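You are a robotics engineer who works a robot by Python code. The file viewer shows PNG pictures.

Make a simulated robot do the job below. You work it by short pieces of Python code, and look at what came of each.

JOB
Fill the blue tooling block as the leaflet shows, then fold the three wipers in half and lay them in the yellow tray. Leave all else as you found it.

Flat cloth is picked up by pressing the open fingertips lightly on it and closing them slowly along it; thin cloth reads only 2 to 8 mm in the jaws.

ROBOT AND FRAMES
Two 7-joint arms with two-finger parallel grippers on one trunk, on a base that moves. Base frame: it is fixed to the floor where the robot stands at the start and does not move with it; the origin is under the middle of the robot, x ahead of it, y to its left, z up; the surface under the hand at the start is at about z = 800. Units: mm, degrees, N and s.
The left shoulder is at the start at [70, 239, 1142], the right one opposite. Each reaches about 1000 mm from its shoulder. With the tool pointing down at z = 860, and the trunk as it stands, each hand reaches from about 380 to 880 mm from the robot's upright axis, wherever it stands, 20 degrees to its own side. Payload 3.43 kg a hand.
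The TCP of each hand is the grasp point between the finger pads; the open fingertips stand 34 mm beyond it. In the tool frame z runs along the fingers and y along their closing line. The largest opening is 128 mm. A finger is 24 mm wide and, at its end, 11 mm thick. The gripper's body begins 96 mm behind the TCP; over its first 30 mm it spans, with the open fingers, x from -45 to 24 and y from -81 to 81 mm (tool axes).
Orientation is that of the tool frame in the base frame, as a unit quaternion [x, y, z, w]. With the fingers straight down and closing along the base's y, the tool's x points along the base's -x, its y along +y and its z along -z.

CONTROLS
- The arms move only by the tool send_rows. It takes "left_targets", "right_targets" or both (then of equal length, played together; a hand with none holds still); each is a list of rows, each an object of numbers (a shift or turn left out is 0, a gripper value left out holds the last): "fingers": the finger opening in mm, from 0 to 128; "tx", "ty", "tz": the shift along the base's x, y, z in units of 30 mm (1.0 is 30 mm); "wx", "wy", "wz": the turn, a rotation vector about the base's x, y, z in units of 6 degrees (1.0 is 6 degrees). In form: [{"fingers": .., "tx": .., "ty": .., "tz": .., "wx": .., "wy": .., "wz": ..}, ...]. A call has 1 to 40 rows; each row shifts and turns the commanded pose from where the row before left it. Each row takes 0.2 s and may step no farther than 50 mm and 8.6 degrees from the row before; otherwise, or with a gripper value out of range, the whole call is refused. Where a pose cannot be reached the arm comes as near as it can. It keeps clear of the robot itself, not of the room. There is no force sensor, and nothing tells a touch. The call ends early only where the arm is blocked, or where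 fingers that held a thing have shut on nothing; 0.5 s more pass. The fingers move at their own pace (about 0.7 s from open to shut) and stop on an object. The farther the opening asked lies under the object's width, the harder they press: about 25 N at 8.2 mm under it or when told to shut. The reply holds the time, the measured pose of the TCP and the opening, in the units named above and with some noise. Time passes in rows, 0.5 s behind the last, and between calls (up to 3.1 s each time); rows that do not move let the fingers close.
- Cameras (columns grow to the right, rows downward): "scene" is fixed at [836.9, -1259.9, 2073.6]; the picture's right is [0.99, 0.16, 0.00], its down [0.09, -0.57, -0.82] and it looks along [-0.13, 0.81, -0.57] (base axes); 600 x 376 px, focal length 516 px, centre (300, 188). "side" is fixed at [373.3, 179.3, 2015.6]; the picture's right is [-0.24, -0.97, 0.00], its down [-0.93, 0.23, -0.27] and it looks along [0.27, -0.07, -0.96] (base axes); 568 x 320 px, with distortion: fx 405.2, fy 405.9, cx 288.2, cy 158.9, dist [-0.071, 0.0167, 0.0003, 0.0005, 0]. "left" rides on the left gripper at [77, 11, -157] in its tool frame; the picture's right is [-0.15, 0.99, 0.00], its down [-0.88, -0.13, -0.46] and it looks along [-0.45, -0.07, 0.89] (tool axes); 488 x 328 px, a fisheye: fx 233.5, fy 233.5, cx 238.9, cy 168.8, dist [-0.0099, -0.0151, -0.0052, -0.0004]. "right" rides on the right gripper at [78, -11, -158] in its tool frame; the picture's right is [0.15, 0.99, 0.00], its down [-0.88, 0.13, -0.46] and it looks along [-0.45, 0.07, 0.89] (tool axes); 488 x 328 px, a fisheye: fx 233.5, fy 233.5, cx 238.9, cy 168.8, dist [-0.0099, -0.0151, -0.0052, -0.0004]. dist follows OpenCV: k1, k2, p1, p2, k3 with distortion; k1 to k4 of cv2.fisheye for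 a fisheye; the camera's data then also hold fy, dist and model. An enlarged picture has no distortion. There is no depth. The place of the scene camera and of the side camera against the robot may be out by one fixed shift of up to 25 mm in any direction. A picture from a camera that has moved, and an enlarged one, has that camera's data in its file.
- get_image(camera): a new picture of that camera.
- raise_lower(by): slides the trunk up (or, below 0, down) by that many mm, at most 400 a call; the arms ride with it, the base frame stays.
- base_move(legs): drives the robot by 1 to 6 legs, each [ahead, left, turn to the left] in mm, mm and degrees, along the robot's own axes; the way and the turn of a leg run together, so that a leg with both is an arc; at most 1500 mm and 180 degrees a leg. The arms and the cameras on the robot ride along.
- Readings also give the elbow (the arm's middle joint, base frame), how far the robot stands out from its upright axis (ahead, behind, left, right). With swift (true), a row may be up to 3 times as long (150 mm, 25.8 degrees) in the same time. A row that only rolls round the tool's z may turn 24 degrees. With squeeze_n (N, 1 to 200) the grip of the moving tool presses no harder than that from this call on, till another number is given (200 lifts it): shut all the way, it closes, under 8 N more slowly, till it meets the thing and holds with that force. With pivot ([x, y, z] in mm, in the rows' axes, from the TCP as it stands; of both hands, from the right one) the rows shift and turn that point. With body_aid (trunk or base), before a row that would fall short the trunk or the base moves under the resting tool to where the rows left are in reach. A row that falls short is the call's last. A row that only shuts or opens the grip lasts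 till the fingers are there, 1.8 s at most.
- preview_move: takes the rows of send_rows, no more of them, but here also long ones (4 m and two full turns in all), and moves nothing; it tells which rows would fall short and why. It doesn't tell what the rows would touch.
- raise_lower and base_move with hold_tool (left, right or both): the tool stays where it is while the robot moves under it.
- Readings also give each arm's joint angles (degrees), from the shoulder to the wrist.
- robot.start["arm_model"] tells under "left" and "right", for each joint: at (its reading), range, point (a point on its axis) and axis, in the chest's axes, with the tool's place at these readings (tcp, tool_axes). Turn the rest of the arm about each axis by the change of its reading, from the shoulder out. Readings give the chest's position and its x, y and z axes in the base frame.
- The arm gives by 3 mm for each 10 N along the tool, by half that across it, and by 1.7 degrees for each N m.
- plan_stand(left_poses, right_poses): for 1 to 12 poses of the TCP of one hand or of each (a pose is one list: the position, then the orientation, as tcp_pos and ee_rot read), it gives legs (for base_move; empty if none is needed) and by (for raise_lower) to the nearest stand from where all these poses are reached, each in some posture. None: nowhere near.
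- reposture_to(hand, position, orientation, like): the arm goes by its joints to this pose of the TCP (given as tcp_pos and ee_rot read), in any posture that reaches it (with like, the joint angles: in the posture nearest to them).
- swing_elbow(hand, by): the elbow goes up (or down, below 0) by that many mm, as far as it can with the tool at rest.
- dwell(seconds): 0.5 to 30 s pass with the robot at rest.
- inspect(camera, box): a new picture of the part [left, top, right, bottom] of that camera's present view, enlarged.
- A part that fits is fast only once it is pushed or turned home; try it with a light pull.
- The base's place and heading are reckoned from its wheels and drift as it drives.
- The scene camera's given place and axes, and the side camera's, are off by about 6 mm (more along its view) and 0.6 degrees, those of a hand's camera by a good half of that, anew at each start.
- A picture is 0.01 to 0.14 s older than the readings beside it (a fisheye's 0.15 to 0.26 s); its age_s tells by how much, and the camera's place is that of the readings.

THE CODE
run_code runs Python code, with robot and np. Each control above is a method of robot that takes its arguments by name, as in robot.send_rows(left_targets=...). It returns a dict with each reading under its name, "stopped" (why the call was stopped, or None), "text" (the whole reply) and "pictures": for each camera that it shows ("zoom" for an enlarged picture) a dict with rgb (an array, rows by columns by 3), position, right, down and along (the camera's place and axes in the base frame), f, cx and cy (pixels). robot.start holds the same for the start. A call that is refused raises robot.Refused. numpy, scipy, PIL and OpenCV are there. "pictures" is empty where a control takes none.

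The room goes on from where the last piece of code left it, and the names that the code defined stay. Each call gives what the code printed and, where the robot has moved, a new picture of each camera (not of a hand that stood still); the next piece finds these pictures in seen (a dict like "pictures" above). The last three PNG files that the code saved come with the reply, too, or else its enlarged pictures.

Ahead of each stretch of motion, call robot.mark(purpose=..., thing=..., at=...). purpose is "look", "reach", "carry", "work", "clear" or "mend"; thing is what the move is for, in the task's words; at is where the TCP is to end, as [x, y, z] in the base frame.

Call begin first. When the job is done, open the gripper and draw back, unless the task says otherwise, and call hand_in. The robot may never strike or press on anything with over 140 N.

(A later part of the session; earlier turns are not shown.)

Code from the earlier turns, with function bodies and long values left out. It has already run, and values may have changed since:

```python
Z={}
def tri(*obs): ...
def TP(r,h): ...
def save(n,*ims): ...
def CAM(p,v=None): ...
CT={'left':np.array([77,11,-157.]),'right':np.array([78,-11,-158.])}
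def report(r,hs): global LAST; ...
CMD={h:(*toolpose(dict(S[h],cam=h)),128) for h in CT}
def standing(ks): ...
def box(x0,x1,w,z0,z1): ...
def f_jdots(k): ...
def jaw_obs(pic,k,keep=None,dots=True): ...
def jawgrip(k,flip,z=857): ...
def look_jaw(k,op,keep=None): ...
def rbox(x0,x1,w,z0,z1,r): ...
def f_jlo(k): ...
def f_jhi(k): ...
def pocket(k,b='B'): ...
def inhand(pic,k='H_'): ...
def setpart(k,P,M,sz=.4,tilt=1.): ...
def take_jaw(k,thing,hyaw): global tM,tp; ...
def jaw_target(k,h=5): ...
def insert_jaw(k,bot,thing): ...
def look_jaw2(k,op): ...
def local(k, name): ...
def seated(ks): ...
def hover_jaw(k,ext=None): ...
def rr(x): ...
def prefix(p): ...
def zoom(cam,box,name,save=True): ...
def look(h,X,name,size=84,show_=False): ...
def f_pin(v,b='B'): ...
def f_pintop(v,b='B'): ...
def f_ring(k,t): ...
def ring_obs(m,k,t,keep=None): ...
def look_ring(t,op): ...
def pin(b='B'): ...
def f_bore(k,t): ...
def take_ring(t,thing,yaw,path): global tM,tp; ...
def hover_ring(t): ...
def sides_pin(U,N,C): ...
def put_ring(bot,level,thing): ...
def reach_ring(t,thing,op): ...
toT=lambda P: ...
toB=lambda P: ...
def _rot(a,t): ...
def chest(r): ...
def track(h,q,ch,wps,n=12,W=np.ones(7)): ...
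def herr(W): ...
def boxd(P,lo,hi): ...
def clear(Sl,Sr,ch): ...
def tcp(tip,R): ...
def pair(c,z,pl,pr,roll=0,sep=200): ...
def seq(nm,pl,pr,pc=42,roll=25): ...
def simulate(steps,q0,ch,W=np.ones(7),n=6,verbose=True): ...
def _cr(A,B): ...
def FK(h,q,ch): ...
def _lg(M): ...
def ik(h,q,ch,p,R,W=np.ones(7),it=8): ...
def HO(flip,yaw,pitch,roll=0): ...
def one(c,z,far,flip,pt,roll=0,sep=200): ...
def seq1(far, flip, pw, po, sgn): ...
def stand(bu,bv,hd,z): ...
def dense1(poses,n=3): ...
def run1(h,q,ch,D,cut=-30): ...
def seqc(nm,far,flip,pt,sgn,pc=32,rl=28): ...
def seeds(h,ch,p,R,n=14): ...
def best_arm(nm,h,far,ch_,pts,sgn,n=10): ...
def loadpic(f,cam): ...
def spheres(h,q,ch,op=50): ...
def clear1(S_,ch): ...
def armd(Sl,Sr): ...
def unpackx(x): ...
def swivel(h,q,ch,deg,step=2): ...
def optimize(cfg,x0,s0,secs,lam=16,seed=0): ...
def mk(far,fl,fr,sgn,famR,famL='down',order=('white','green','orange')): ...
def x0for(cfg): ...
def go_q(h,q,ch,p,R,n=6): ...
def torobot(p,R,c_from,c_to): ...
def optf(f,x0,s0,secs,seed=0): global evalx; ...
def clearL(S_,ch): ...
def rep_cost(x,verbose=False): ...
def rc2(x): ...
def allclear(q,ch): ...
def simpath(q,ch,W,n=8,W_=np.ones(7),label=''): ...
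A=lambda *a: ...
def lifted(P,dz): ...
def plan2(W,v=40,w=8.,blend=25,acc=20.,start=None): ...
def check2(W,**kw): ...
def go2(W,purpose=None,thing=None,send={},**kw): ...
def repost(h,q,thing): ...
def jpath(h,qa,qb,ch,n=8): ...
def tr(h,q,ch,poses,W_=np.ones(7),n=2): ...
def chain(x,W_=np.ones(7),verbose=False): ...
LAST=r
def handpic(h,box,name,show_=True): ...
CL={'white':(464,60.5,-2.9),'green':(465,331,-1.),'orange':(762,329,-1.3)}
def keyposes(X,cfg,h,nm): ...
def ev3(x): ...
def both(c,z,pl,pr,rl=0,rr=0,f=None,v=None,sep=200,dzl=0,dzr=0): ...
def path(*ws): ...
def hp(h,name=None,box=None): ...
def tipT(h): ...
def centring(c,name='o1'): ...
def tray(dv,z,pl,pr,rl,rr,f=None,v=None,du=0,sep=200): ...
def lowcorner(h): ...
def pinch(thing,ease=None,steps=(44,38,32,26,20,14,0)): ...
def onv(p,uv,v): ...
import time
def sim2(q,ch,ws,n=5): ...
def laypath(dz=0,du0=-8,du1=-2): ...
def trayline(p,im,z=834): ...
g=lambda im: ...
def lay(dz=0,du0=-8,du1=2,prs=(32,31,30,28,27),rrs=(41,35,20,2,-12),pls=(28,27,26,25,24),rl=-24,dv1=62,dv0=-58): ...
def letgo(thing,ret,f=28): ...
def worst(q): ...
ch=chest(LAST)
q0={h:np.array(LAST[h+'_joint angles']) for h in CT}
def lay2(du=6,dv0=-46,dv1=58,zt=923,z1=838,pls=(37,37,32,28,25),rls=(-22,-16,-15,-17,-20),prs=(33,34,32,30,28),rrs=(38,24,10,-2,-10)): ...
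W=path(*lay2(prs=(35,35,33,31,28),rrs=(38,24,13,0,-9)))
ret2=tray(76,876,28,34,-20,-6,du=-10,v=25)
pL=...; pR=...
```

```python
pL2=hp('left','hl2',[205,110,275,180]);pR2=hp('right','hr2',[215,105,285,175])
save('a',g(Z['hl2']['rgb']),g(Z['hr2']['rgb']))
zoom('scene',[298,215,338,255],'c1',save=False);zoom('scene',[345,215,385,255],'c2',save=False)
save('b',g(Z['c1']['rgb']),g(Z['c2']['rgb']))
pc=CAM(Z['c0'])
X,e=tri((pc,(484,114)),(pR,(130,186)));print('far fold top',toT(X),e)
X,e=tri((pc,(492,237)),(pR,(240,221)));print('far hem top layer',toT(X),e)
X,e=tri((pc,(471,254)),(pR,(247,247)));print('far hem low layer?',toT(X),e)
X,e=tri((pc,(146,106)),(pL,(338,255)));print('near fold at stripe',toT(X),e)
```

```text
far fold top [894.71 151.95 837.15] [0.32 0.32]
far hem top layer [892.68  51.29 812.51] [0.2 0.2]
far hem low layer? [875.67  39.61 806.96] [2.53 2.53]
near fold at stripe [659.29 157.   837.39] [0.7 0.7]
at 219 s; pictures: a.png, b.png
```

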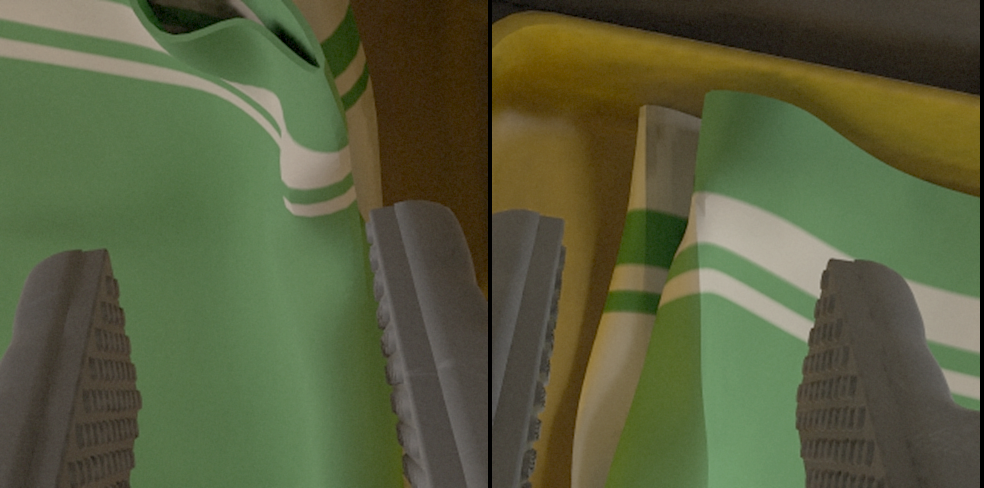

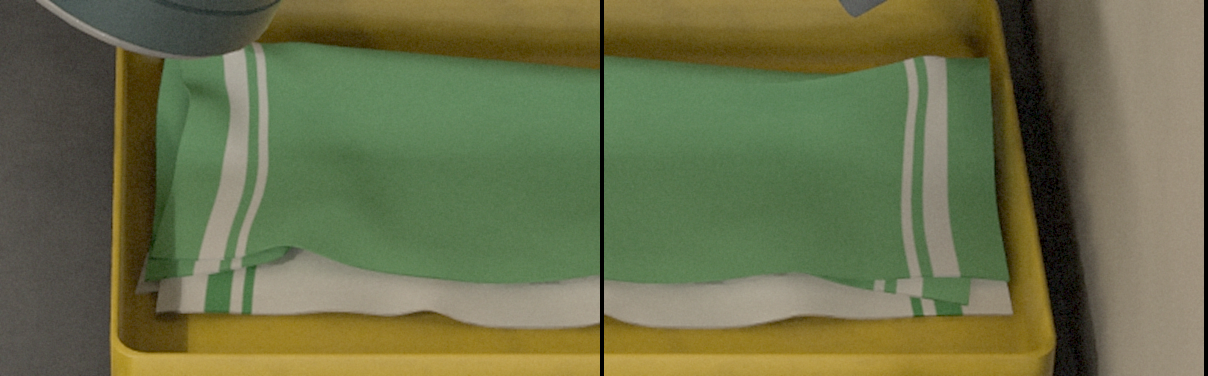

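```python
from scipy.optimize import minimize
ch0_=chest(LAST);qS={h:np.array(LAST[h+'_joint angles']) for h in CT};co=CL['orange']
PS={h:FK(h,qS[h],ch0_)[:2] for h in CT}
def trunk(dz):
    q=dict(qS)
    for t in (.25,.5,.75,1):
        c_=(ch0_[0]+[0,0,dz*t],ch0_[1])
        for h in CT: q[h]=ik(h,q[h],c_,*PS[h])[0]
    return q,c_
names=['dz','swL','swR','pl0','pr0','pl1','rl1','pr1','rr1','pl2','rl2','pr2','rr2','pl3','rl3','pr3','rr3','sw2']
x0=np.array([-60,-10,0,29,31,33,20,33,45,35,10,33,42,35,0,30,15,20.])
def oposes(x):
    d=dict(zip(names,x))
    return d,[both((755,245,-.5),872,(28+d['pl0'])/2,(34+d['pr0'])/2,-8,0),both(co,845,d['pl0'],d['pr0']),both(co,803,d['pl0'],d['pr0']),
      both((762,312,-1.),880,(d['pl0']+d['pl1'])/2,(d['pr0']+d['pr1'])/2,d['rl1']*.4,d['rr1']*.4),
      both((763,280,-.8),950,d['pl1'],d['pr1'],d['rl1'],d['rr1']),
      both((763,135,0),945,d['pl2'],d['pr2'],d['rl2'],d['rr2']),
      both((763,80,.3),900,(d['pl2']+d['pl3'])/2,(d['pr2']+d['pr3'])/2,(d['rl2']+d['rl3'])/2,(d['rr2']+d['rr3'])/2),
      both((763,32,.5),832,d['pl3'],d['pr3'],d['rl3'],d['rr3'])]
def oev(x,verbose=False):
    d,ws=oposes(x);q,c_=trunk(d['dz']);q['left']=swivel('left',q['left'],c_,d['swL'],step=4);q['right']=swivel('right',q['right'],c_,d['swR'],step=4);cost=0
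    for i,w in enumerate(ws):
        if i==6: q['left']=swivel('left',q['left'],c_,d['sw2'],step=4)
        q,cm,em,jm=sim2(q,c_,[w],n=3)
        need=np.array([40,25,30,20,20,25,25,30,20,20,35]);mj=np.minimum(jm['left'].min(),jm['right'].min())
        cost+=(np.maximum(need-cm,0)**2).sum()/20+em**2+(np.maximum(8-jm['left'],0)**2).sum()+(np.maximum(8-jm['right'],0)**2).sum()
        if verbose: print(i,cm.round(0),round(em,1),q['left'].round(0),q['right'].round(0),int(jm['left'].min()),int(jm['right'].min()))
    for k in '123':
        cost+=((d['pl'+k]-d['pl0'])**2+(d['pr'+k]-d['pr0'])**2)/60+(d['rl'+k]-d['rr'+k])**2/150+(d['rl'+k]**2+d['rr'+k]**2)/2000
    cost+=(d['pl0']**2+d['pr0']**2)/250+max(5-d['rl3'],0)**2/40+max(10-d['rr3'],0)**2/40+d['sw2']**2/400+d['dz']**2/4000+(d['swL']**2+d['swR']**2)/300
    return cost
t0=time.time();print(oev(x0,True),time.time()-t0)
res_=minimize(oev,x0,method='L-BFGS-B',options={'eps':.4,'maxfun':500})
xo=res_.x;print({k:round(v,1) for k,v in zip(names,xo)},oev(xo,True),time.time()-t0)
```

```text
0 [ 92. 155. 279. 196. 109.  78.  38. 178. 329. 134.  36.] 0.0 [ 53.  -9. -56.  67.  42. -76.  10.] [  63.   32.  -67.   70. -146.   85.   84.] 12 17
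1 [ 60. 158. 337. 212. 129.  64.  48. 176. 297. 110.  39.] 0.2 [ 56.  -7. -57.  58.  41. -69.   1.] [  67.   16.  -68.   41. -146.   75.   77.] 15 17
2 [ 60. 176. 372. 211.  89.  64.  77. 186. 285.  68.  44.] 0.3 [ 54.  -8. -57.  53.  40. -64.  -1.] [  66.   13.  -68.   32. -147.   68.   76.] 15 17
3 [ 72. 155. 344. 213. 111.  68.  52. 164. 301.  92.  44.] 0.1 [ 56.  -6. -61.  68.  32. -74.   9.] [  61.   31.  -63.   69. -147.   70.   91.] 15 16
4 [ 74. 128. 307. 220. 141.  72.  53. 162. 335. 146.  53.] 0.1 [ 59.  -9. -66.  78.  23. -84.  16.] [  50.   46.  -53.   90. -153.   54.  108.] 14 11
5 [100. 129. 208. 188. 131.  72.  49. 170. 369. 157.  75.] 0.0 [ 53. -17. -67.  82.  20. -87.  26.] [  40.   65.  -51.  104. -147.   49.  109.] 5 13
6 [117. 143. 157. 204. 158.  67.  51. 202. 398. 142.  76.] 0.0 [ 59. -17. -82.  79.  30. -77.  42.] [  42.   67.  -55.  103. -142.   55.  100.] 5 18
7 [151. 168. 105. 175. 104.  61.  67. 197. 401.  95.  71.] 0.0 [ 53. -20. -85.  72.  27. -69.  45.] [  42.   65.  -60.   99. -141.   61.   93.] 3 22
58.08398821980896 0.038204193115234375
0 [ 58. 165. 277. 215. 136.  73.  44. 173. 324. 137.  41.] 0.0 [ 57.  -4. -67.  71.  48. -66.  18.] [  61.   31.  -64.   68. -147.   85.   82.] 16 16
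1 [ 40. 183. 331. 226. 109.  55.  51. 174. 295. 116.  63.] 0.1 [ 56.   0. -68.  66.  45. -56.  10.] [  67.   14.  -64.   36. -146.   74.   73.] 20 17
2 [ 44. 214. 366. 220.  67.  55.  72. 199. 282.  74.  80.] 0.3 [ 54.  -1. -69.  60.  44. -51.   7.] [  66.   10.  -64.   25. -146.   66.   71.] 21 18
3 [ 46. 183. 327. 224.  94.  56.  51. 169. 296.  98.  73.] 0.1 [ 58.  -2. -73.  74.  30. -65.  19.] [  61.   29.  -60.   64. -145.   73.   84.] 21 18
4 [ 51. 148. 273. 233. 152.  60.  24. 169. 328. 160.  68.] 0.1 [ 63.  -7. -81.  81.  16. -82.  24.] [  53.   43.  -51.   86. -145.   62.   96.] 15 18
5 [ 87. 147. 179. 202. 151.  65.  24. 176. 361. 179.  68.] 0.0 [ 57. -15. -79.  85.  16. -84.  33.] [  44.   60.  -49.  102. -143.   62.   98.] 7 19
6 [124. 160. 130. 194. 135.  62.  29. 195. 393. 159.  75.] 0.0 [ 55. -15. -85.  84.  17. -75.  44.] [  44.   62.  -53.  101. -139.   67.   91.] 7 22
7 [149. 209.  80. 170.  67.  54.  56. 186. 393. 102.  92.] 0.0 [ 46. -15. -86.  78.  12. -62.  50.] [  43.   61.  -57.   95. -140.   71.   86.] 7 24
{'dz': np.float64(-53.7), 'swL': np.float64(4.1), 'swR': np.float64(-2.5), 'pl0': np.float64(37.5), 'pr0': np.float64(27.9), 'pl1': np.float64(36.6), 'rl1': np.float64(33.4), 'pr1': np.float64(29.9), 'rr1': np.float64(35.9), 'pl2': np.float64(40.2), 'rl2': np.float64(20.0), 'pr2': np.float64(32.3), 'rr2': np.float64(31.5), 'pl3': np.float64(46.6), 'rl3': np.float64(0.4), 'pr3': np.float64(27.9), 'rr3': np.float64(7.4), 'sw2': np.float64(7.7)} 15.836342974576153 28.575450658798218
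at 219 s; pictures: none, as the robot has not moved
```

```python
fixd={'swL':0,'swR':0,'pl0':31,'pr0':28,'sw2':0}
idx=[i for i,k in enumerate(names) if k not in fixd]
def full(y):
    x=xo.copy();x[idx]=y
    for k,v in fixd.items(): x[names.index(k)]=v
    return x
t0=time.time()
res_=minimize(lambda y:oev(full(y)),xo[idx],method='L-BFGS-B',options={'eps':.4,'maxfun':450})
x1=full(res_.x);print({k:round(float(v),1) for k,v in zip(names,x1)},oev(x1,True),time.time()-t0)
```

```text
0 [ 71. 158. 279. 209. 132.  73.  34. 182. 327. 137.  39.] 0.0 [ 56.  -6. -64.  68.  48. -70.  15.] [  63.   32.  -67.   68. -145.   84.   83.] 15 17
1 [ 56. 163. 335. 223. 129.  55.  43. 181. 296. 116.  52.] 0.1 [ 58.  -4. -65.  60.  46. -63.   6.] [  68.   15.  -67.   36. -143.   73.   74.] 17 19
2 [ 60. 185. 370. 218.  87.  55.  70. 202. 283.  74.  63.] 0.3 [ 56.  -5. -66.  54.  45. -58.   3.] [  67.   10.  -67.   25. -144.   66.   72.] 17 20
3 [ 64. 149. 333. 222. 108.  57.  43. 176. 299.  98.  54.] 0.1 [ 60.  -6. -71.  68.  34. -72.  16.] [  62.   29.  -63.   64. -144.   72.   86.] 17 20
4 [ 70. 122. 280. 233. 163.  61.  25. 179. 332. 159.  46.] 0.1 [ 66. -12. -80.  74.  22. -87.  23.] [  54.   44.  -54.   86. -145.   61.   98.] 11 19
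5 [101. 135. 185. 204. 156.  66.  24. 188. 366. 179.  52.] 0.0 [ 58. -15. -79.  84.  18. -84.  34.] [  46.   61.  -53.  103. -144.   61.  101.] 7 19
6 [137. 157. 134. 182. 116.  63.  30. 206. 394. 159.  72.] 0.0 [ 51. -16. -80.  83.  15. -76.  39.] [  46.   63.  -57.  101. -139.   66.   93.] 7 22
7 [162. 208.  81. 160.  66.  53.  53. 197. 396. 102.  91.] 0.0 [ 42. -15. -81.  78.   9. -62.  44.] [  45.   61.  -61.   95. -139.   69.   87.] 7 25
{'dz': -52.0, 'swL': 0.0, 'swR': 0.0, 'pl0': 31.0, 'pr0': 28.0, 'pl1': 27.9, 'rl1': 32.5, 'pr1': 30.0, 'rr1': 36.0, 'pl2': 39.1, 'rl2': 18.1, 'pr2': 33.0, 'rr2': 31.0, 'pl3': 46.8, 'rl3': -0.4, 'pr3': 27.8, 'rr3': 7.5, 'sw2': 0.0} 18.58327924119335 22.084633827209473
at 219 s; pictures: none, as the robot has not moved
```

```python
hov=both(co,823,31,28,0,0,f=50,v=22)
robot.mark(purpose='reach',thing='orange wiper (trunk lower, to pass under the shelf)',at=[round(float(a),1) for a in hov['right'][0]])
r=robot.raise_lower(by=-52,hold_tool='both');report(r,['left','right'])
for h in CT: CMD[h]=(*TP(LAST,h),CMD[h][2])
ch=chest(LAST);q0={h:np.array(LAST[h+'_joint angles']) for h in CT};print(allclear(q0,ch).round(0))
ws=[both((755,245,-.5),872,30,31,-8,0,f=50,v=30),both(co,848,31,28,v=28),hov]
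q,cm,em,jm=sim2(q0,ch,ws);print(cm.round(0),int(jm['left'].min()),int(jm['right'].min()))
W=path(*ws)
if check2(W,blend=20) and cm[0]>40 and cm[6]>24 and min(jm['left'].min(),jm['right'].min())>9:
    r=go2(W,'reach','orange wiper',blend=20)
    centring(co)
    print(allclear({h:np.array(LAST[h+'_joint angles']) for h in CT},chest(LAST)).round(0))
```

```text
left t 220.1 tcp [606.2 245.4 904.7] err [-0.37  0.94  0.08] [0.16 0.29 0.13] w 33.7 q [52.8, -8.7, -62.5, 71.6, 51.9, -71.1, 21.7] elb [151.0, 329.0, 1048.0] chest [44.1, -91.1, 1288.8]  
right t 220.1 tcp [801.7 264.9 904.1] err [-0.96  1.08 -0.35] [-0.09 -0.03 -0.06] w 34.0 q [60.3, 41.8, -69.9, 84.5, -146.0, 91.2, 85.9] elb [662.0, -72.0, 1131.0] chest [44.1, -91.1, 1288.8]  
[ 96. 162. 261. 205. 127.  94.  43. 196. 352. 137.  35.]
[ 54. 160. 272. 209. 107.  55.  32. 183. 290.  94.  37.] 15 18
9 rows L [ 55. 160. 268. 207. 107.] R [ 55.  32. 183. 291.  94.] arms 36 err 0.3 jm 14 18 q [ 57.  -4. -66.  57.  46. -60.   5.] [  67.   13.  -68.   31. -143.   70.   73.]
9 rows L [ 55. 160. 268. 207. 107.] R [ 55.  33. 181. 289.  94.] arms 36 err 0.3 jm 14 18 q [ 57.  -5. -66.  57.  46. -60.   5.] [  67.   13.  -66.   31. -145.   70.   73.]
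every row is in reach
left t 223.0 tcp [596.4 411.1 852.5] err [-0.5   0.25 -0.07] [-0.22 -0.26  0.  ] w 49.6 q [56.4, -4.1, -65.1, 58.7, 45.1, -61.2, 5.1] elb [134.0, 363.0, 1066.0] chest [43.5, -89.9, 1289.1]  
right t 223.0 tcp [797.8 432.4 853.4] err [ 0.44  0.48 -0.06] [ 0.06 -0.04 -0.08] w 50.0 q [66.9, 14.6, -67.7, 34.9, -143.2, 71.0, 74.7] elb [563.0, 108.0, 1135.0] chest [43.5, -89.9, 1289.1]  
left [661.68 331.45 823.  ]
right [862.49 327.16 822.95]
[ 60. 191. 370. 223. 109.  57.  74. 198. 293.  97.  63.]
at 223 s; pictures: scene, right, left, side, o1.png
```

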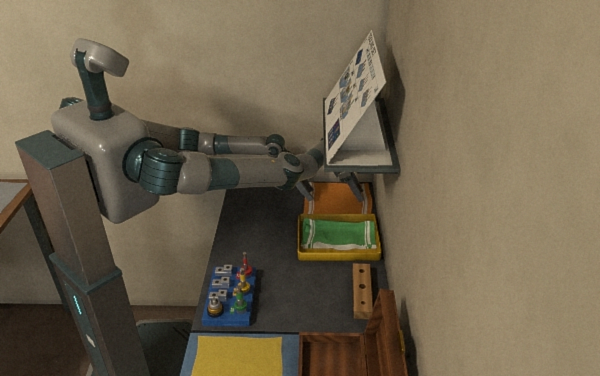

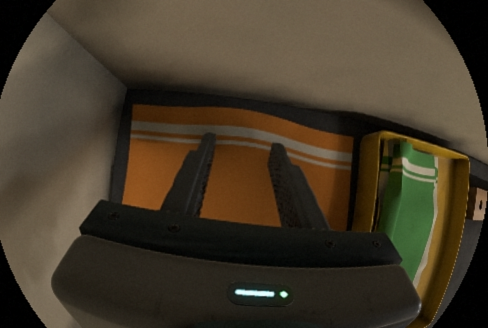

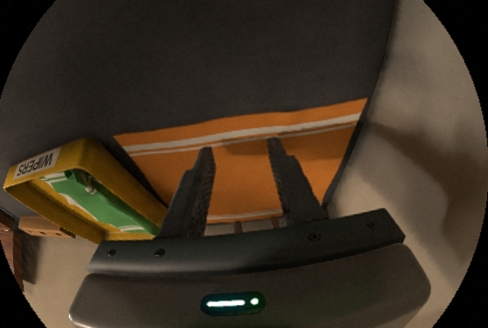

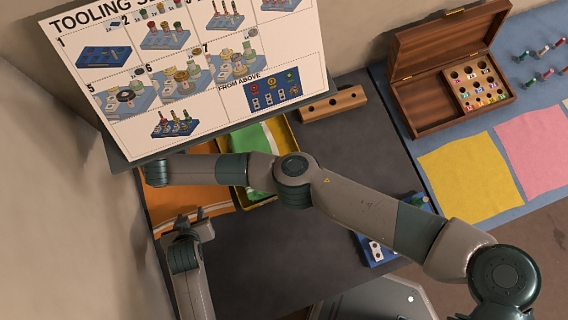

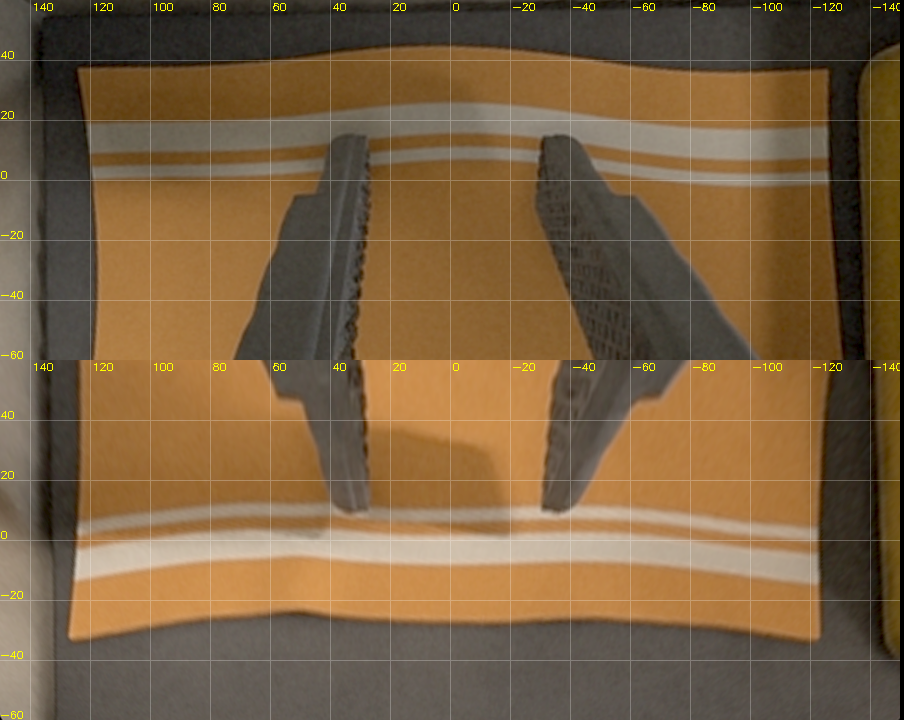

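```python
co=(767,330.7,-2.1)
W=path(both(co,811,31,29,v=12),both(co,804.4,31,29,v=5,dzl=.7))
if check2(W,blend=1):
    r=go2(W,'reach','orange wiper',blend=1)
    print(lowcorner('left'),lowcorner('right'))
    ez={h:TP(LAST,h)[0][2]-CMD[h][0][2] for h in CT};print(ez)
    if all(1.1<e<3.5 for e in ez.values()):
        r=pinch('orange wiper')
        pL=hp('left','hl',[150,60,330,240]);pR=hp('right','hr',[150,60,330,240])
        save('a',g(Z['hl']['rgb']),g(Z['hr']['rgb']))
```

```text
3 rows L [ 55. 193. 375. 219.  89.] R [ 54.  80. 204. 283.  73.] arms 58 err 0.3 jm 17 20 q [ 56.  -6. -65.  52.  47. -58.   1.] [  67.   10.  -68.   23. -144.   65.   72.]
3 rows L [ 55. 193. 375. 219.  89.] R [ 54.  80. 204. 283.  73.] arms 58 err 0.2 jm 17 20 q [ 56.  -6. -65.  52.  46. -58.   1.] [  67.   10.  -68.   23. -144.   65.   72.]
every row is in reach
left t 224.2 tcp [601.1 415.7 837.3] err [-0.38  0.9   2.63] [ 0.02 -0.35 -0.08] w 49.6 q [56.2, -5.5, -65.0, 53.9, 46.1, -58.3, 1.4] elb [142.0, 355.0, 1065.0] chest [42.3, -90.7, 1289.2]  
right t 224.2 tcp [802.1 433.2 836.6] err [0.41 0.17 2.03] [ 0.14 -0.35  0.28] w 50.0 q [66.8, 11.7, -68.3, 28.0, -144.1, 66.7, 74.0] elb [547.0, 122.0, 1133.0] chest [42.3, -90.7, 1289.2]  
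801.8500065477933 800.83011556356
{'left': np.float64(2.6277281257770255), 'right': np.float64(2.025620103690926)}
left t 227.4 tcp [601.4 414.7 837.3] err [-0.08 -0.1   2.63] [-0.14 -0.36 -0.37] w 9.6 q [56.2, -5.5, -64.9, 53.9, 46.3, -58.2, 1.0] elb [142.0, 355.0, 1065.0] chest [42.1, -90.8, 1289.1]  
right t 227.4 tcp [801.6 434.3 836.6] err [-0.09  1.27  2.03] [0.18 0.02 0.06] w 8.1 q [67.0, 11.2, -68.2, 26.7, -143.7, 66.3, 73.6] elb [544.0, 126.0, 1134.0] chest [42.1, -90.8, 1289.1]
at 227 s; pictures: scene, right, left, side, a.png
```

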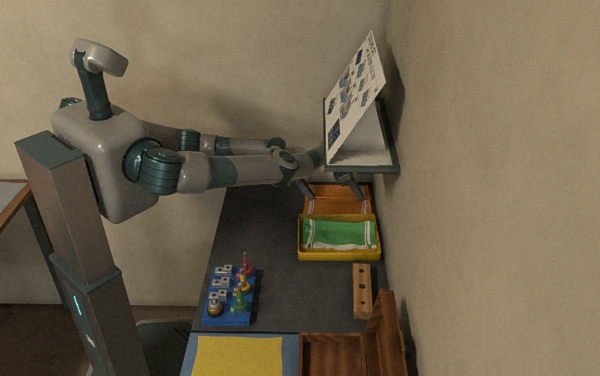

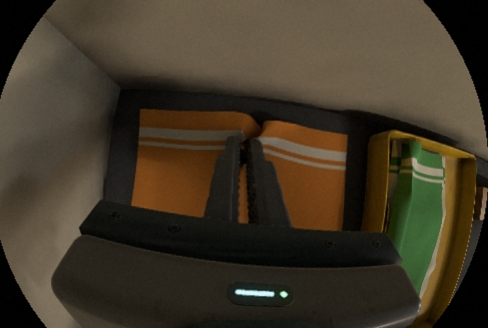

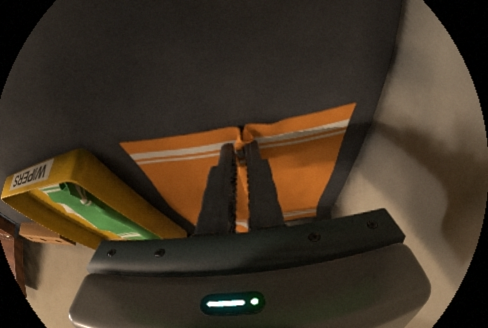

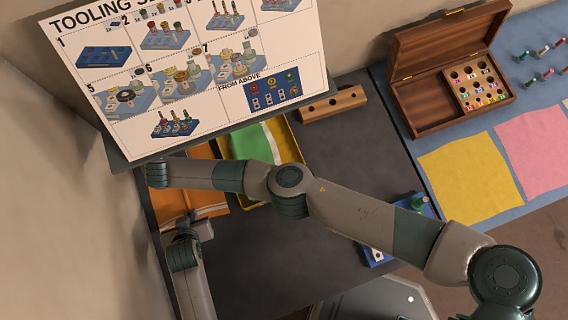

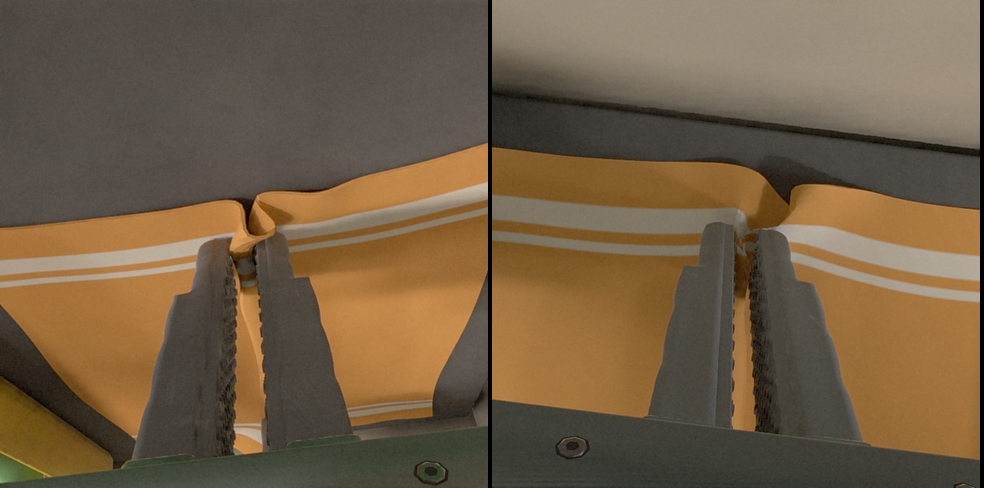

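```python
ch=chest(LAST);q0={h:np.array(LAST[h+'_joint angles']) for h in CT}
ws=[both(co,832,31,29,2,2,v=14),both((765,320,-1.6),885,31,30,15,18,v=22),both((763,290,-.8),950,31,32,31,40,v=22)]
q=q0
for w in ws:
    q,cm,em,jm=sim2(q,ch,[w]);print(cm.round(0),q['left'].round(0),q['right'].round(0),int(jm['left'].min()),int(jm['right'].min()))
print(worst(q0),worst(q))
W=path(*ws)
if check2(W,blend=12) and cm[0]>40 and cm[6]>26 and min(jm['left'].min(),jm['right'].min())>9:
    r=go2(W,'work','orange wiper (lift by its middle to fold it in half)',blend=12)
    print(allclear({h:np.array(LAST[h+'_joint angles']) for h in CT},chest(LAST)).round(0))
    zoom('side',[130,120,280,260],'s0')
    zoom('scene',[285,160,395,240],'c0')
    pL=hp('left','hl',[130,20,370,240]);pR=hp('right','hr',[150,50,390,270])
    save('a',g(Z['hl']['rgb']),g(Z['hr']['rgb']))
```

```text
[ 57. 180. 373. 221.  98.  54.  70. 199. 287.  83.  58.] [ 58.  -5. -66.  56.  45. -61.   4.] [  67.   15.  -68.   35. -143.   70.   76.] 17 20
[ 60. 152. 338. 226. 121.  55.  43. 176. 301. 110.  53.] [ 60.  -5. -71.  68.  32. -71.  15.] [  62.   30.  -63.   65. -145.   69.   89.] 17 19
[ 63. 134. 290. 232. 158.  63.  38. 174. 329. 152.  48.] [ 64. -10. -78.  76.  21. -84.  22.] [  53.   44.  -55.   87. -149.   57.  103.] 13 14
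[(56, -5), (49, -3), (38, -3), (37, -3), (37, -6)] [(78, -9), (62, -8), (59, -9), (64, -11), (82, -15)]
10 rows L [ 57. 134. 290. 221.  96.] R [ 54.  38. 175. 286.  81.] arms 48 err 0.2 jm 13 15 q [ 64. -10. -78.  76.  21. -84.  22.] [  53.   44.  -55.   87. -149.   57.  103.]
10 rows L [ 57. 135. 290. 220.  96.] R [ 54.  33. 182. 286.  81.] arms 48 err 0.2 jm 13 16 q [ 64. -10. -77.  76.  20. -84.  21.] [  58.   46.  -63.   87. -148.   55.  108.]
every row is in reach
left t 230.6 tcp [604.3 356.4 975. ] err [-0.38  0.27 -0.35] [-0.36 -0.05 -0.4 ] w 9.6 q [64.9, -8.7, -78.7, 77.6, 21.6, -84.5, 22.5] elb [176.0, 359.0, 1118.0] chest [44.0, -91.3, 1289.1]  
right t 230.6 tcp [802.9 374.7 972.6] err [-0.39 -0.46  0.19] [-0.06 -0.07 -0.18] w 8.1 q [52.8, 44.2, -54.4, 88.4, -149.7, 58.2, 103.8] elb [659.0, -106.0, 1108.0] chest [44.0, -91.3, 1289.1]  
[ 73. 135. 288. 240. 189.  74.  34. 174. 350. 171.  49.]
at 232 s; pictures: scene, right, left, side, s0.png, c0.png, a.png
```

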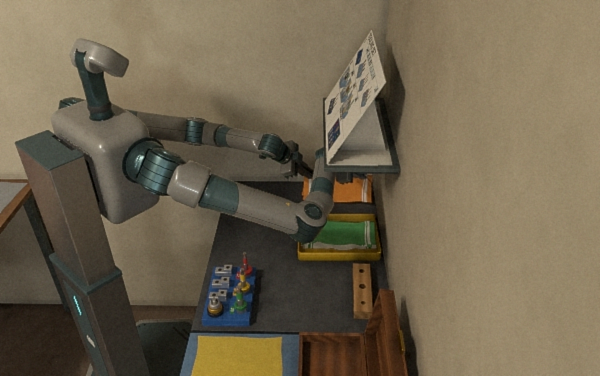

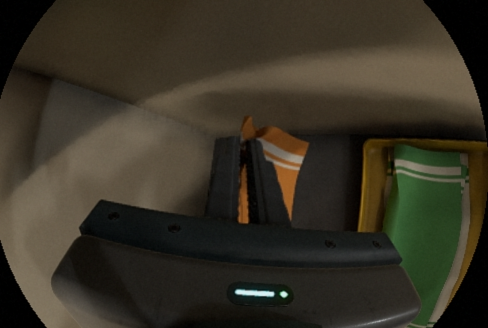

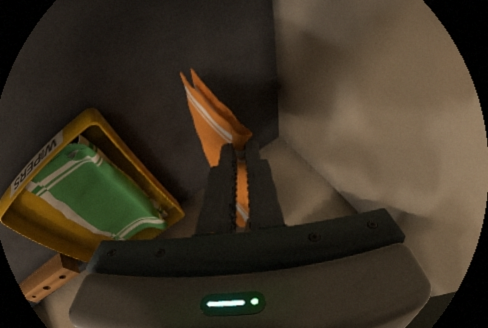

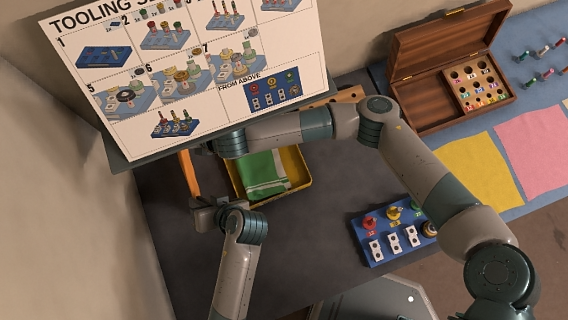

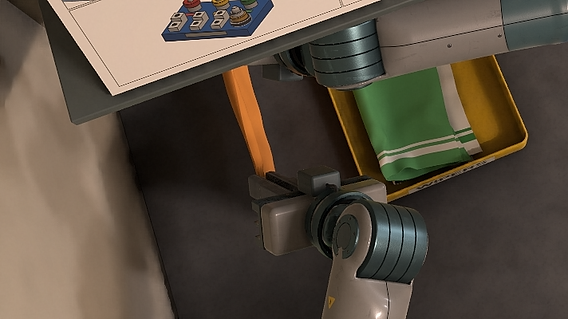

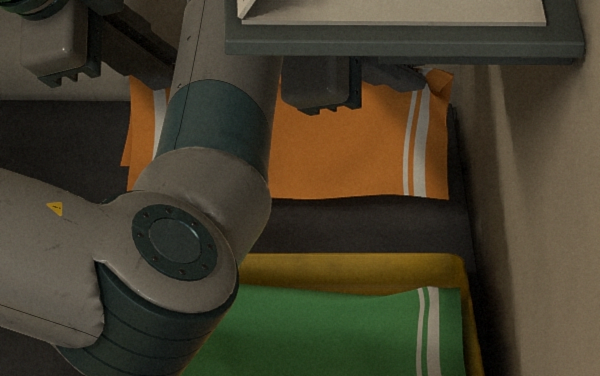

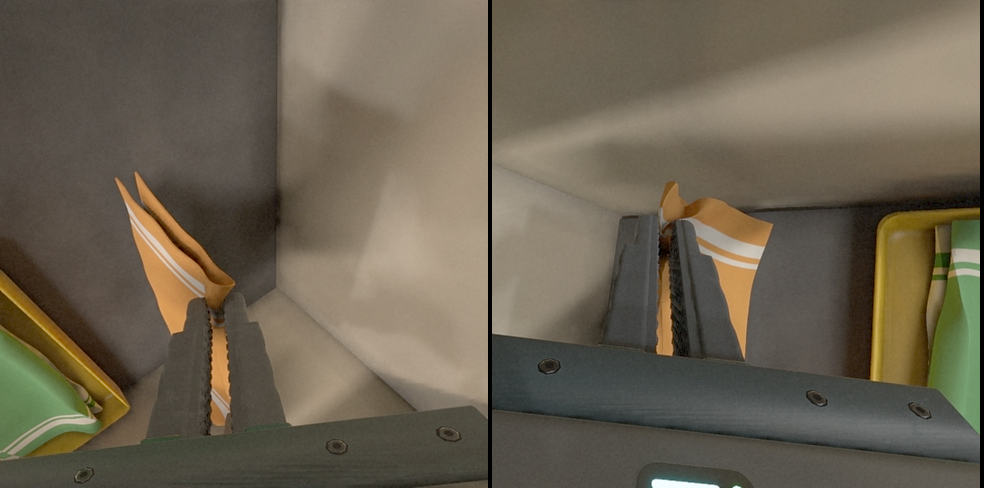

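```python
pc=CAM(Z['c0'])
for nm,o in {'near R half':[(pc,(128,190)),(pL,(116,179))],'near L half':[(pc,(120,165)),(pL,(135,172))],'far R half':[(pc,(447,199)),(pR,(281,223))],'far top':[(pc,(453,75)),(pR,(186,183))],'near top':[(pc,(131,76)),(pL,(234,284))]}.items():
    X,e=tri(*o);print(nm,toT(X).round(0),e.round(1))
print(tipT('left'),tipT('right'))
ch=chest(LAST);q0={h:np.array(LAST[h+'_joint angles']) for h in CT}
def lay3(u=763,vt=122,v1=26,z1=838):
    return [both((u,215,-.2),960,35,34,27,40,v=26),both((u,vt+15,.3),954,40,34,18,36,v=22),both((u,vt-10,.5),928,42,33,12,32,v=20),
            both((u,(vt+v1)/2-8,.5),895,44,31,6,24,v=22),both((u,v1+12,.5),862,46,29,2,16,v=22),both((u,v1,.5),z1,47,28,0,12,v=16)]
q=q0
for w in lay3()+[both((735,20,.5),880,48,31,-2,14)]:
    q,cm,em,jm=sim2(q,ch,[w]);print(cm.round(0),round(em,1),q['left'].round(0),q['right'].round(0),int(jm['left'].min()),int(jm['right'].min()))
print(worst(q0))
```

```text
near R half [629. 293. 829.] [2.4 2.4]
near L half [621. 303. 847.] [1.3 1.3]
far R half [895. 262. 844.] [1.7 1.7]
far top [891. 278. 957.] [0.2 0.2]
near top [633. 297. 951.] [8.7 8.7]
[662.77 291.42 949.56] [862.63 288.11 950.18]
[ 78. 129. 237. 226. 182.  75.  31. 176. 354. 172.  49.] 0.3 [ 63. -12. -79.  81.  20. -87.  28.] [  48.   53.  -53.   98. -150.   57.  106.] 10 14
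[105. 131. 190. 206. 157.  76.  27. 188. 380. 176.  55.] 0.3 [ 58. -15. -78.  85.  18. -84.  34.] [  45.   63.  -53.  104. -146.   57.  105.] 8 15
[128. 142. 167. 194. 133.  72.  30. 205. 393. 161.  71.] 0.1 [ 54. -14. -78.  85.  17. -79.  36.] [  43.   64.  -54.  103. -144.   56.  103.] 8 18
[140. 167. 125. 176. 107.  65.  42. 209. 397. 145.  82.] 0.2 [ 49. -16. -79.  84.  14. -74.  40.] [  43.   67.  -57.  102. -141.   58.   97.] 7 20
[163. 198.  93. 164.  85.  58.  53. 213. 403. 127.  93.] 0.1 [ 45. -16. -81.  81.  11. -68.  43.] [  44.   66.  -59.  100. -138.   62.   92.] 6 23
[179. 230.  77. 158.  71.  54.  66. 206. 403. 106. 102.] 0.1 [ 42. -16. -81.  79.   9. -63.  44.] [  44.   65.  -61.   97. -138.   64.   90.] 6 25
[170. 228.  75. 160.  69.  62.  54. 210. 392. 113.  97.] 0.1 [ 42. -13. -80.  90.   9. -70.  46.] [  43.   69.  -60.  108. -142.   68.   97.] 7 22
[(73, -8), (58, -7), (55, -8), (61, -11), (81, -15)]
at 232 s; pictures: none, as the robot has not moved
```

```python
u=766.5
ws=[both((u,235,-.2),961,35,35,28,41,v=24),both((u,150,.3),957,40,35,19,38,v=22),both((u,112,.5),928,42,33,12,32,v=20),
    both((u,66,.5),893,44,31,6,24,v=20),both((u,38,.5),858,46,29,2,17,v=20),both((u,26,.5),830,47,28,0,14,v=15)]
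W=path(*ws)
if check2(W,blend=12):
    r=go2(W,'carry','orange wiper (folded) into the yellow tray',blend=12)
    zoom('side',[215,130,335,220],'s0')
    zoom('scene',[285,200,395,270],'c0')
    pL=hp('left','hl',[140,40,380,240]);pR=hp('right','hr',[90,60,330,260])
    save('a',g(Z['hl']['rgb']),g(Z['hr']['rgb']))
    print(tipT('left'),tipT('right'))
```

```text
17 rows L [ 78. 128.  77. 157.  63.] R [ 51.  32. 174. 351.  97.] arms 47 err 0.2 jm 7 12 q [ 42. -16. -82.  77.   8. -62.  44.] [  42.   65.  -61.   96. -138.   60.   90.]
17 rows L [ 78. 128.  77. 165.  63.] R [ 51.  32. 175. 352.  97.] arms 48 err 0.3 jm 7 12 q [ 45. -16. -86.  77.  10. -61.  49.] [  44.   65.  -63.   96. -138.   60.   91.]
every row is in reach
left t 236.3 tcp [632.6 106.1 853.4] err [-0.31 -0.09 -0.13] [-0.3  -0.14 -0.19] w 9.6 q [44.3, -15.8, -84.7, 78.1, 9.8, -61.4, 47.9] elb [163.0, 249.0, 1003.0] chest [44.1, -93.2, 1288.8]  
right t 236.3 tcp [840.7 126.5 859.1] err [-0.31 -0.76 -0.46] [ 0.33 -0.02 -0.06] w 8.1 q [42.0, 65.4, -60.4, 97.1, -138.6, 60.0, 90.8] elb [671.0, -263.0, 1148.0] chest [44.1, -93.2, 1288.8]  
[666.23  24.87 829.92] [866.13  26.31 829.6 ]
at 236 s; pictures: scene, right, left, side, s0.png, c0.png, a.png
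```

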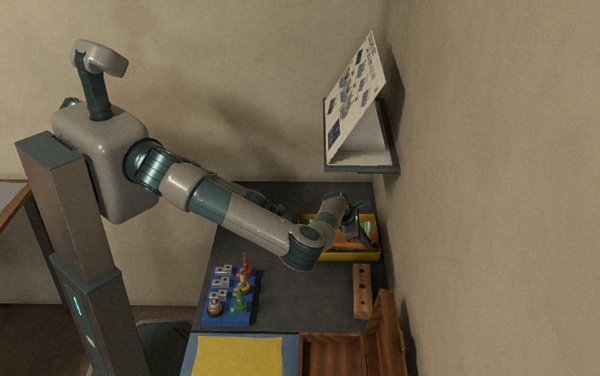

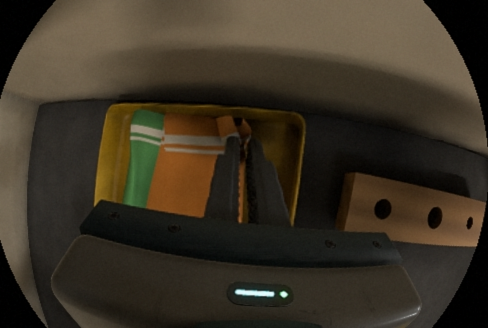

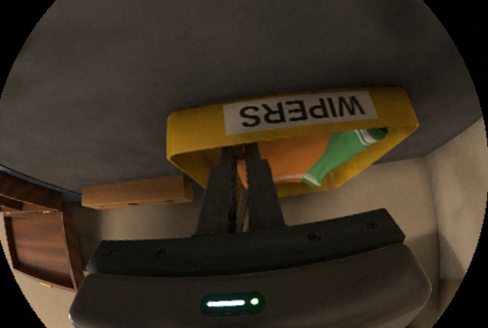

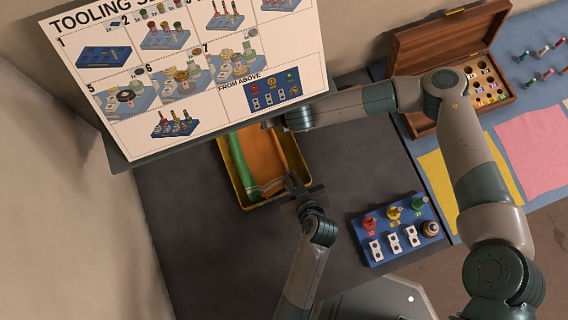

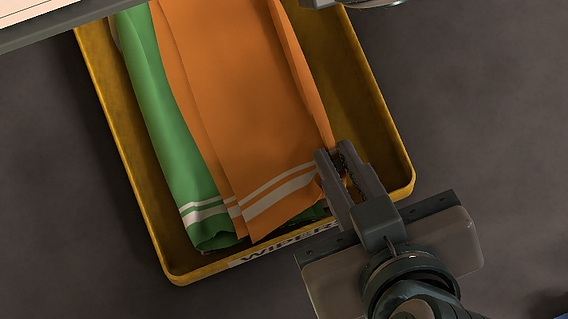

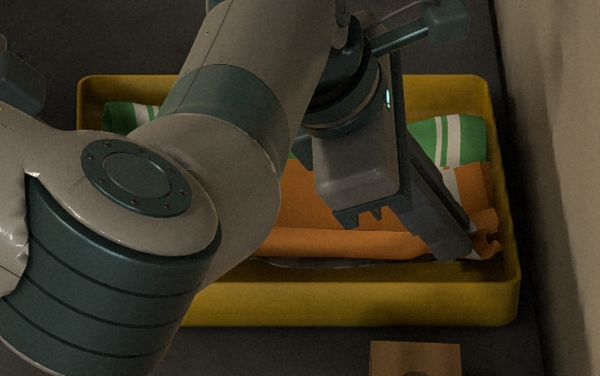

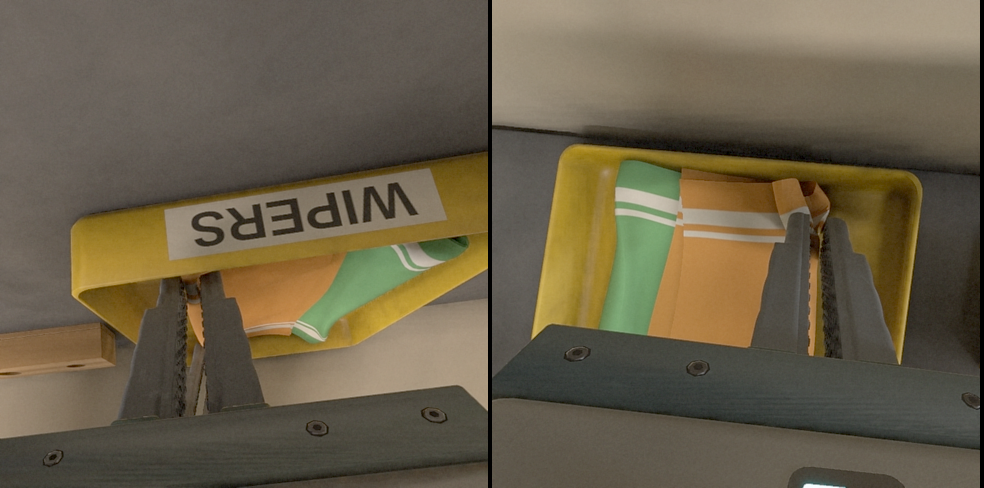

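```python
ch=chest(LAST);q0={h:np.array(LAST[h+'_joint angles']) for h in CT}
ws=[both((748,22,.5),868,47,30,-1,15,f=36,v=20),both((672,24,.5),945,45,32,-4,24,f=36,v=30)]
q=q0;mm=99
for w in ws:
    q,cm,em,jm=sim2(q,ch,[w]);mm=min(mm,jm['left'].min(),jm['right'].min());print(cm.round(0),round(em,1),q['left'].round(0),q['right'].round(0),int(jm['left'].min()),int(jm['right'].min()))
W=path(*ws)
if check2(W,blend=15) and mm>5.5 and cm.min()>30:
    rows,end,_=plan2(W,blend=15,start={h:(CMD[h][0],CMD[h][1],36) for h in CT})
    robot.mark(purpose='clear',thing='orange wiper',at=[round(float(a),1) for a in end['right'][0]])
    rr_={h:[{'fingers':36.},{},{}]+rows[h] for h in CT}
    r=robot.send_rows(left_targets=rr_['left'],right_targets=rr_['right']);CMD.update(end);report(r,list(CT))
    zoom('side',[215,115,335,220],'s0')
    zoom('scene',[285,200,395,270],'c0')
    pL=hp('left','hl',[160,80,400,280]);pR=hp('right','hr',[110,60,350,260])
    save('a',g(Z['hl']['rgb']),g(Z['hr']['rgb']))
```

```text
[166. 229.  74. 165.  72.  58.  62. 208. 399. 106.  99.] 0.1 [ 46. -14. -83.  86.  12. -68.  48.] [  43.   68.  -59.  104. -140.   64.   95.] 7 23
[129. 217.  83. 136.  86.  93.  32. 212. 337. 145.  89.] 0.0 [ 47.  -9. -79. 107.  17. -84.  51.] [  40.   76.  -56.  124. -144.   68.  110.] 9 19
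8 rows L [129. 217.  77. 136.  70.] R [ 55.  32. 206. 337. 104.] arms 89 err 0.3 jm 7 20 q [ 47.  -9. -79. 107.  17. -84.  51.] [  40.   76.  -56.  124. -144.   68.  110.]
8 rows L [129. 217.  77. 136.  70.] R [ 55.  32. 206. 337. 104.] arms 89 err 0.3 jm 7 20 q [ 47.  -9. -79. 107.  17. -84.  51.] [  42.   76.  -58.  124. -144.   67.  111.]
every row is in reach
left t 239.2 tcp [539.   94.7 969. ] err [-1.03  0.7  -0.34] [ 0.06 -0.55  0.02] w 35.5 q [47.3, -9.2, -79.8, 107.6, 16.5, -84.1, 51.2] elb [138.0, 298.0, 1010.0] chest [43.4, -93.3, 1288.8]  
right t 239.2 tcp [746.3 109.  972.4] err [0.22 0.51 0.67] [-0.06  0.06 -0.1 ] w 36.3 q [38.8, 75.8, -54.4, 125.1, -144.4, 67.9, 110.3] elb [668.0, -323.0, 1199.0] chest [43.4, -93.3, 1288.8]
at 239 s; pictures: scene, right, left, side, s0.png, c0.png, a.png
```

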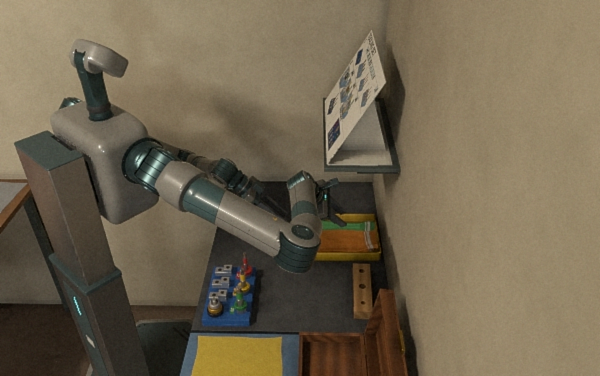

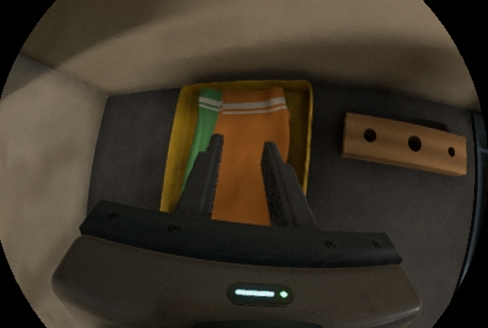

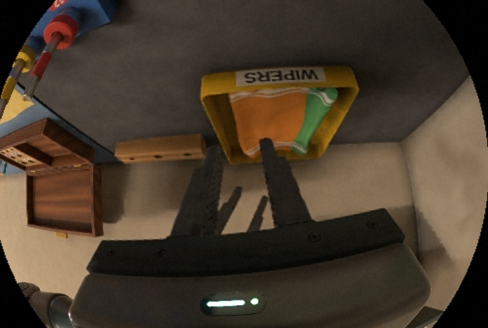

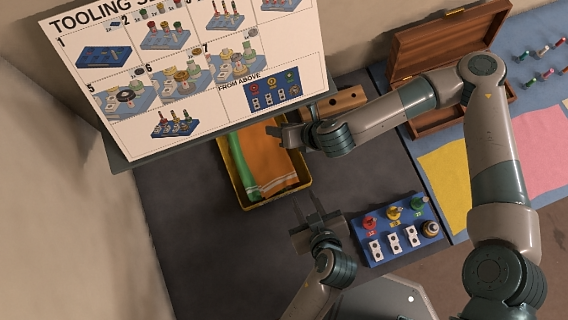

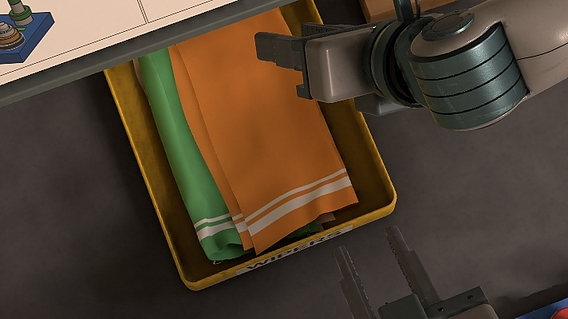

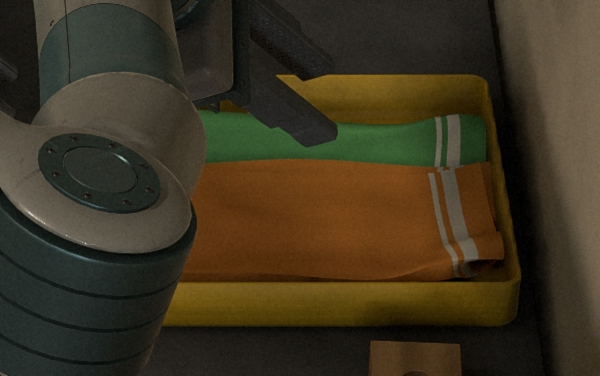

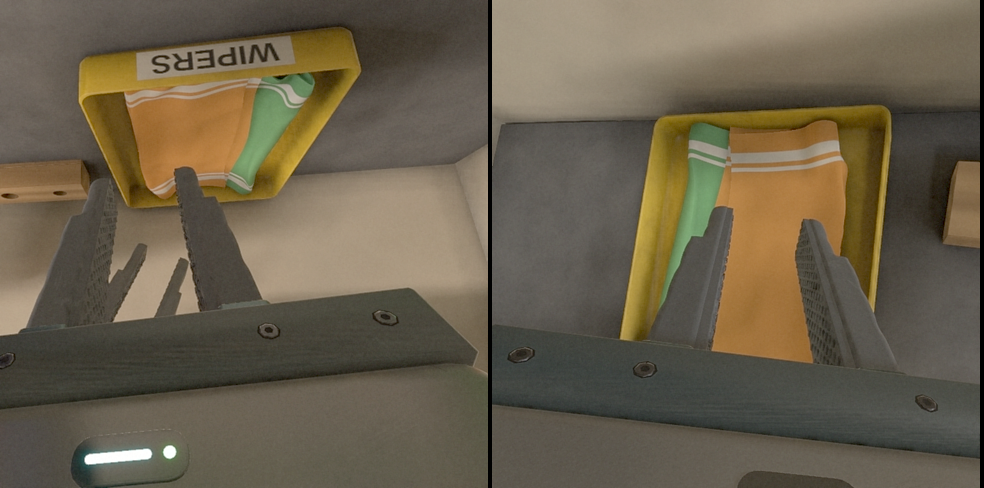

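```python
zoom('side',[345,180,455,275],'blk',save=False);zoom('side',[235,62,315,122],'lf',save=False);zoom('scene',[190,245,275,335],'blk2',save=False)
save('a',g(Z['blk']['rgb']),Z['lf']['rgb'],g(Z['blk2']['rgb']))
now={k:robot.get_image(camera=k)['pictures'][k]['rgb'] for k in('scene','side')}
st=robot.start['pictures']
save('b',np.vstack([st['side']['rgb'],now['side']]),np.vstack([g(st['scene']['rgb']),g(now['scene'])]))
pR2=hp('right','hr2',[240,75,310,135]);zoom('scene',[355,225,390,262],'c2',save=False)
save('c',g(Z['hr2']['rgb']),g(Z['c2']['rgb']))
```

```text
at 239 s; pictures: a.png, b.png, c.png
```

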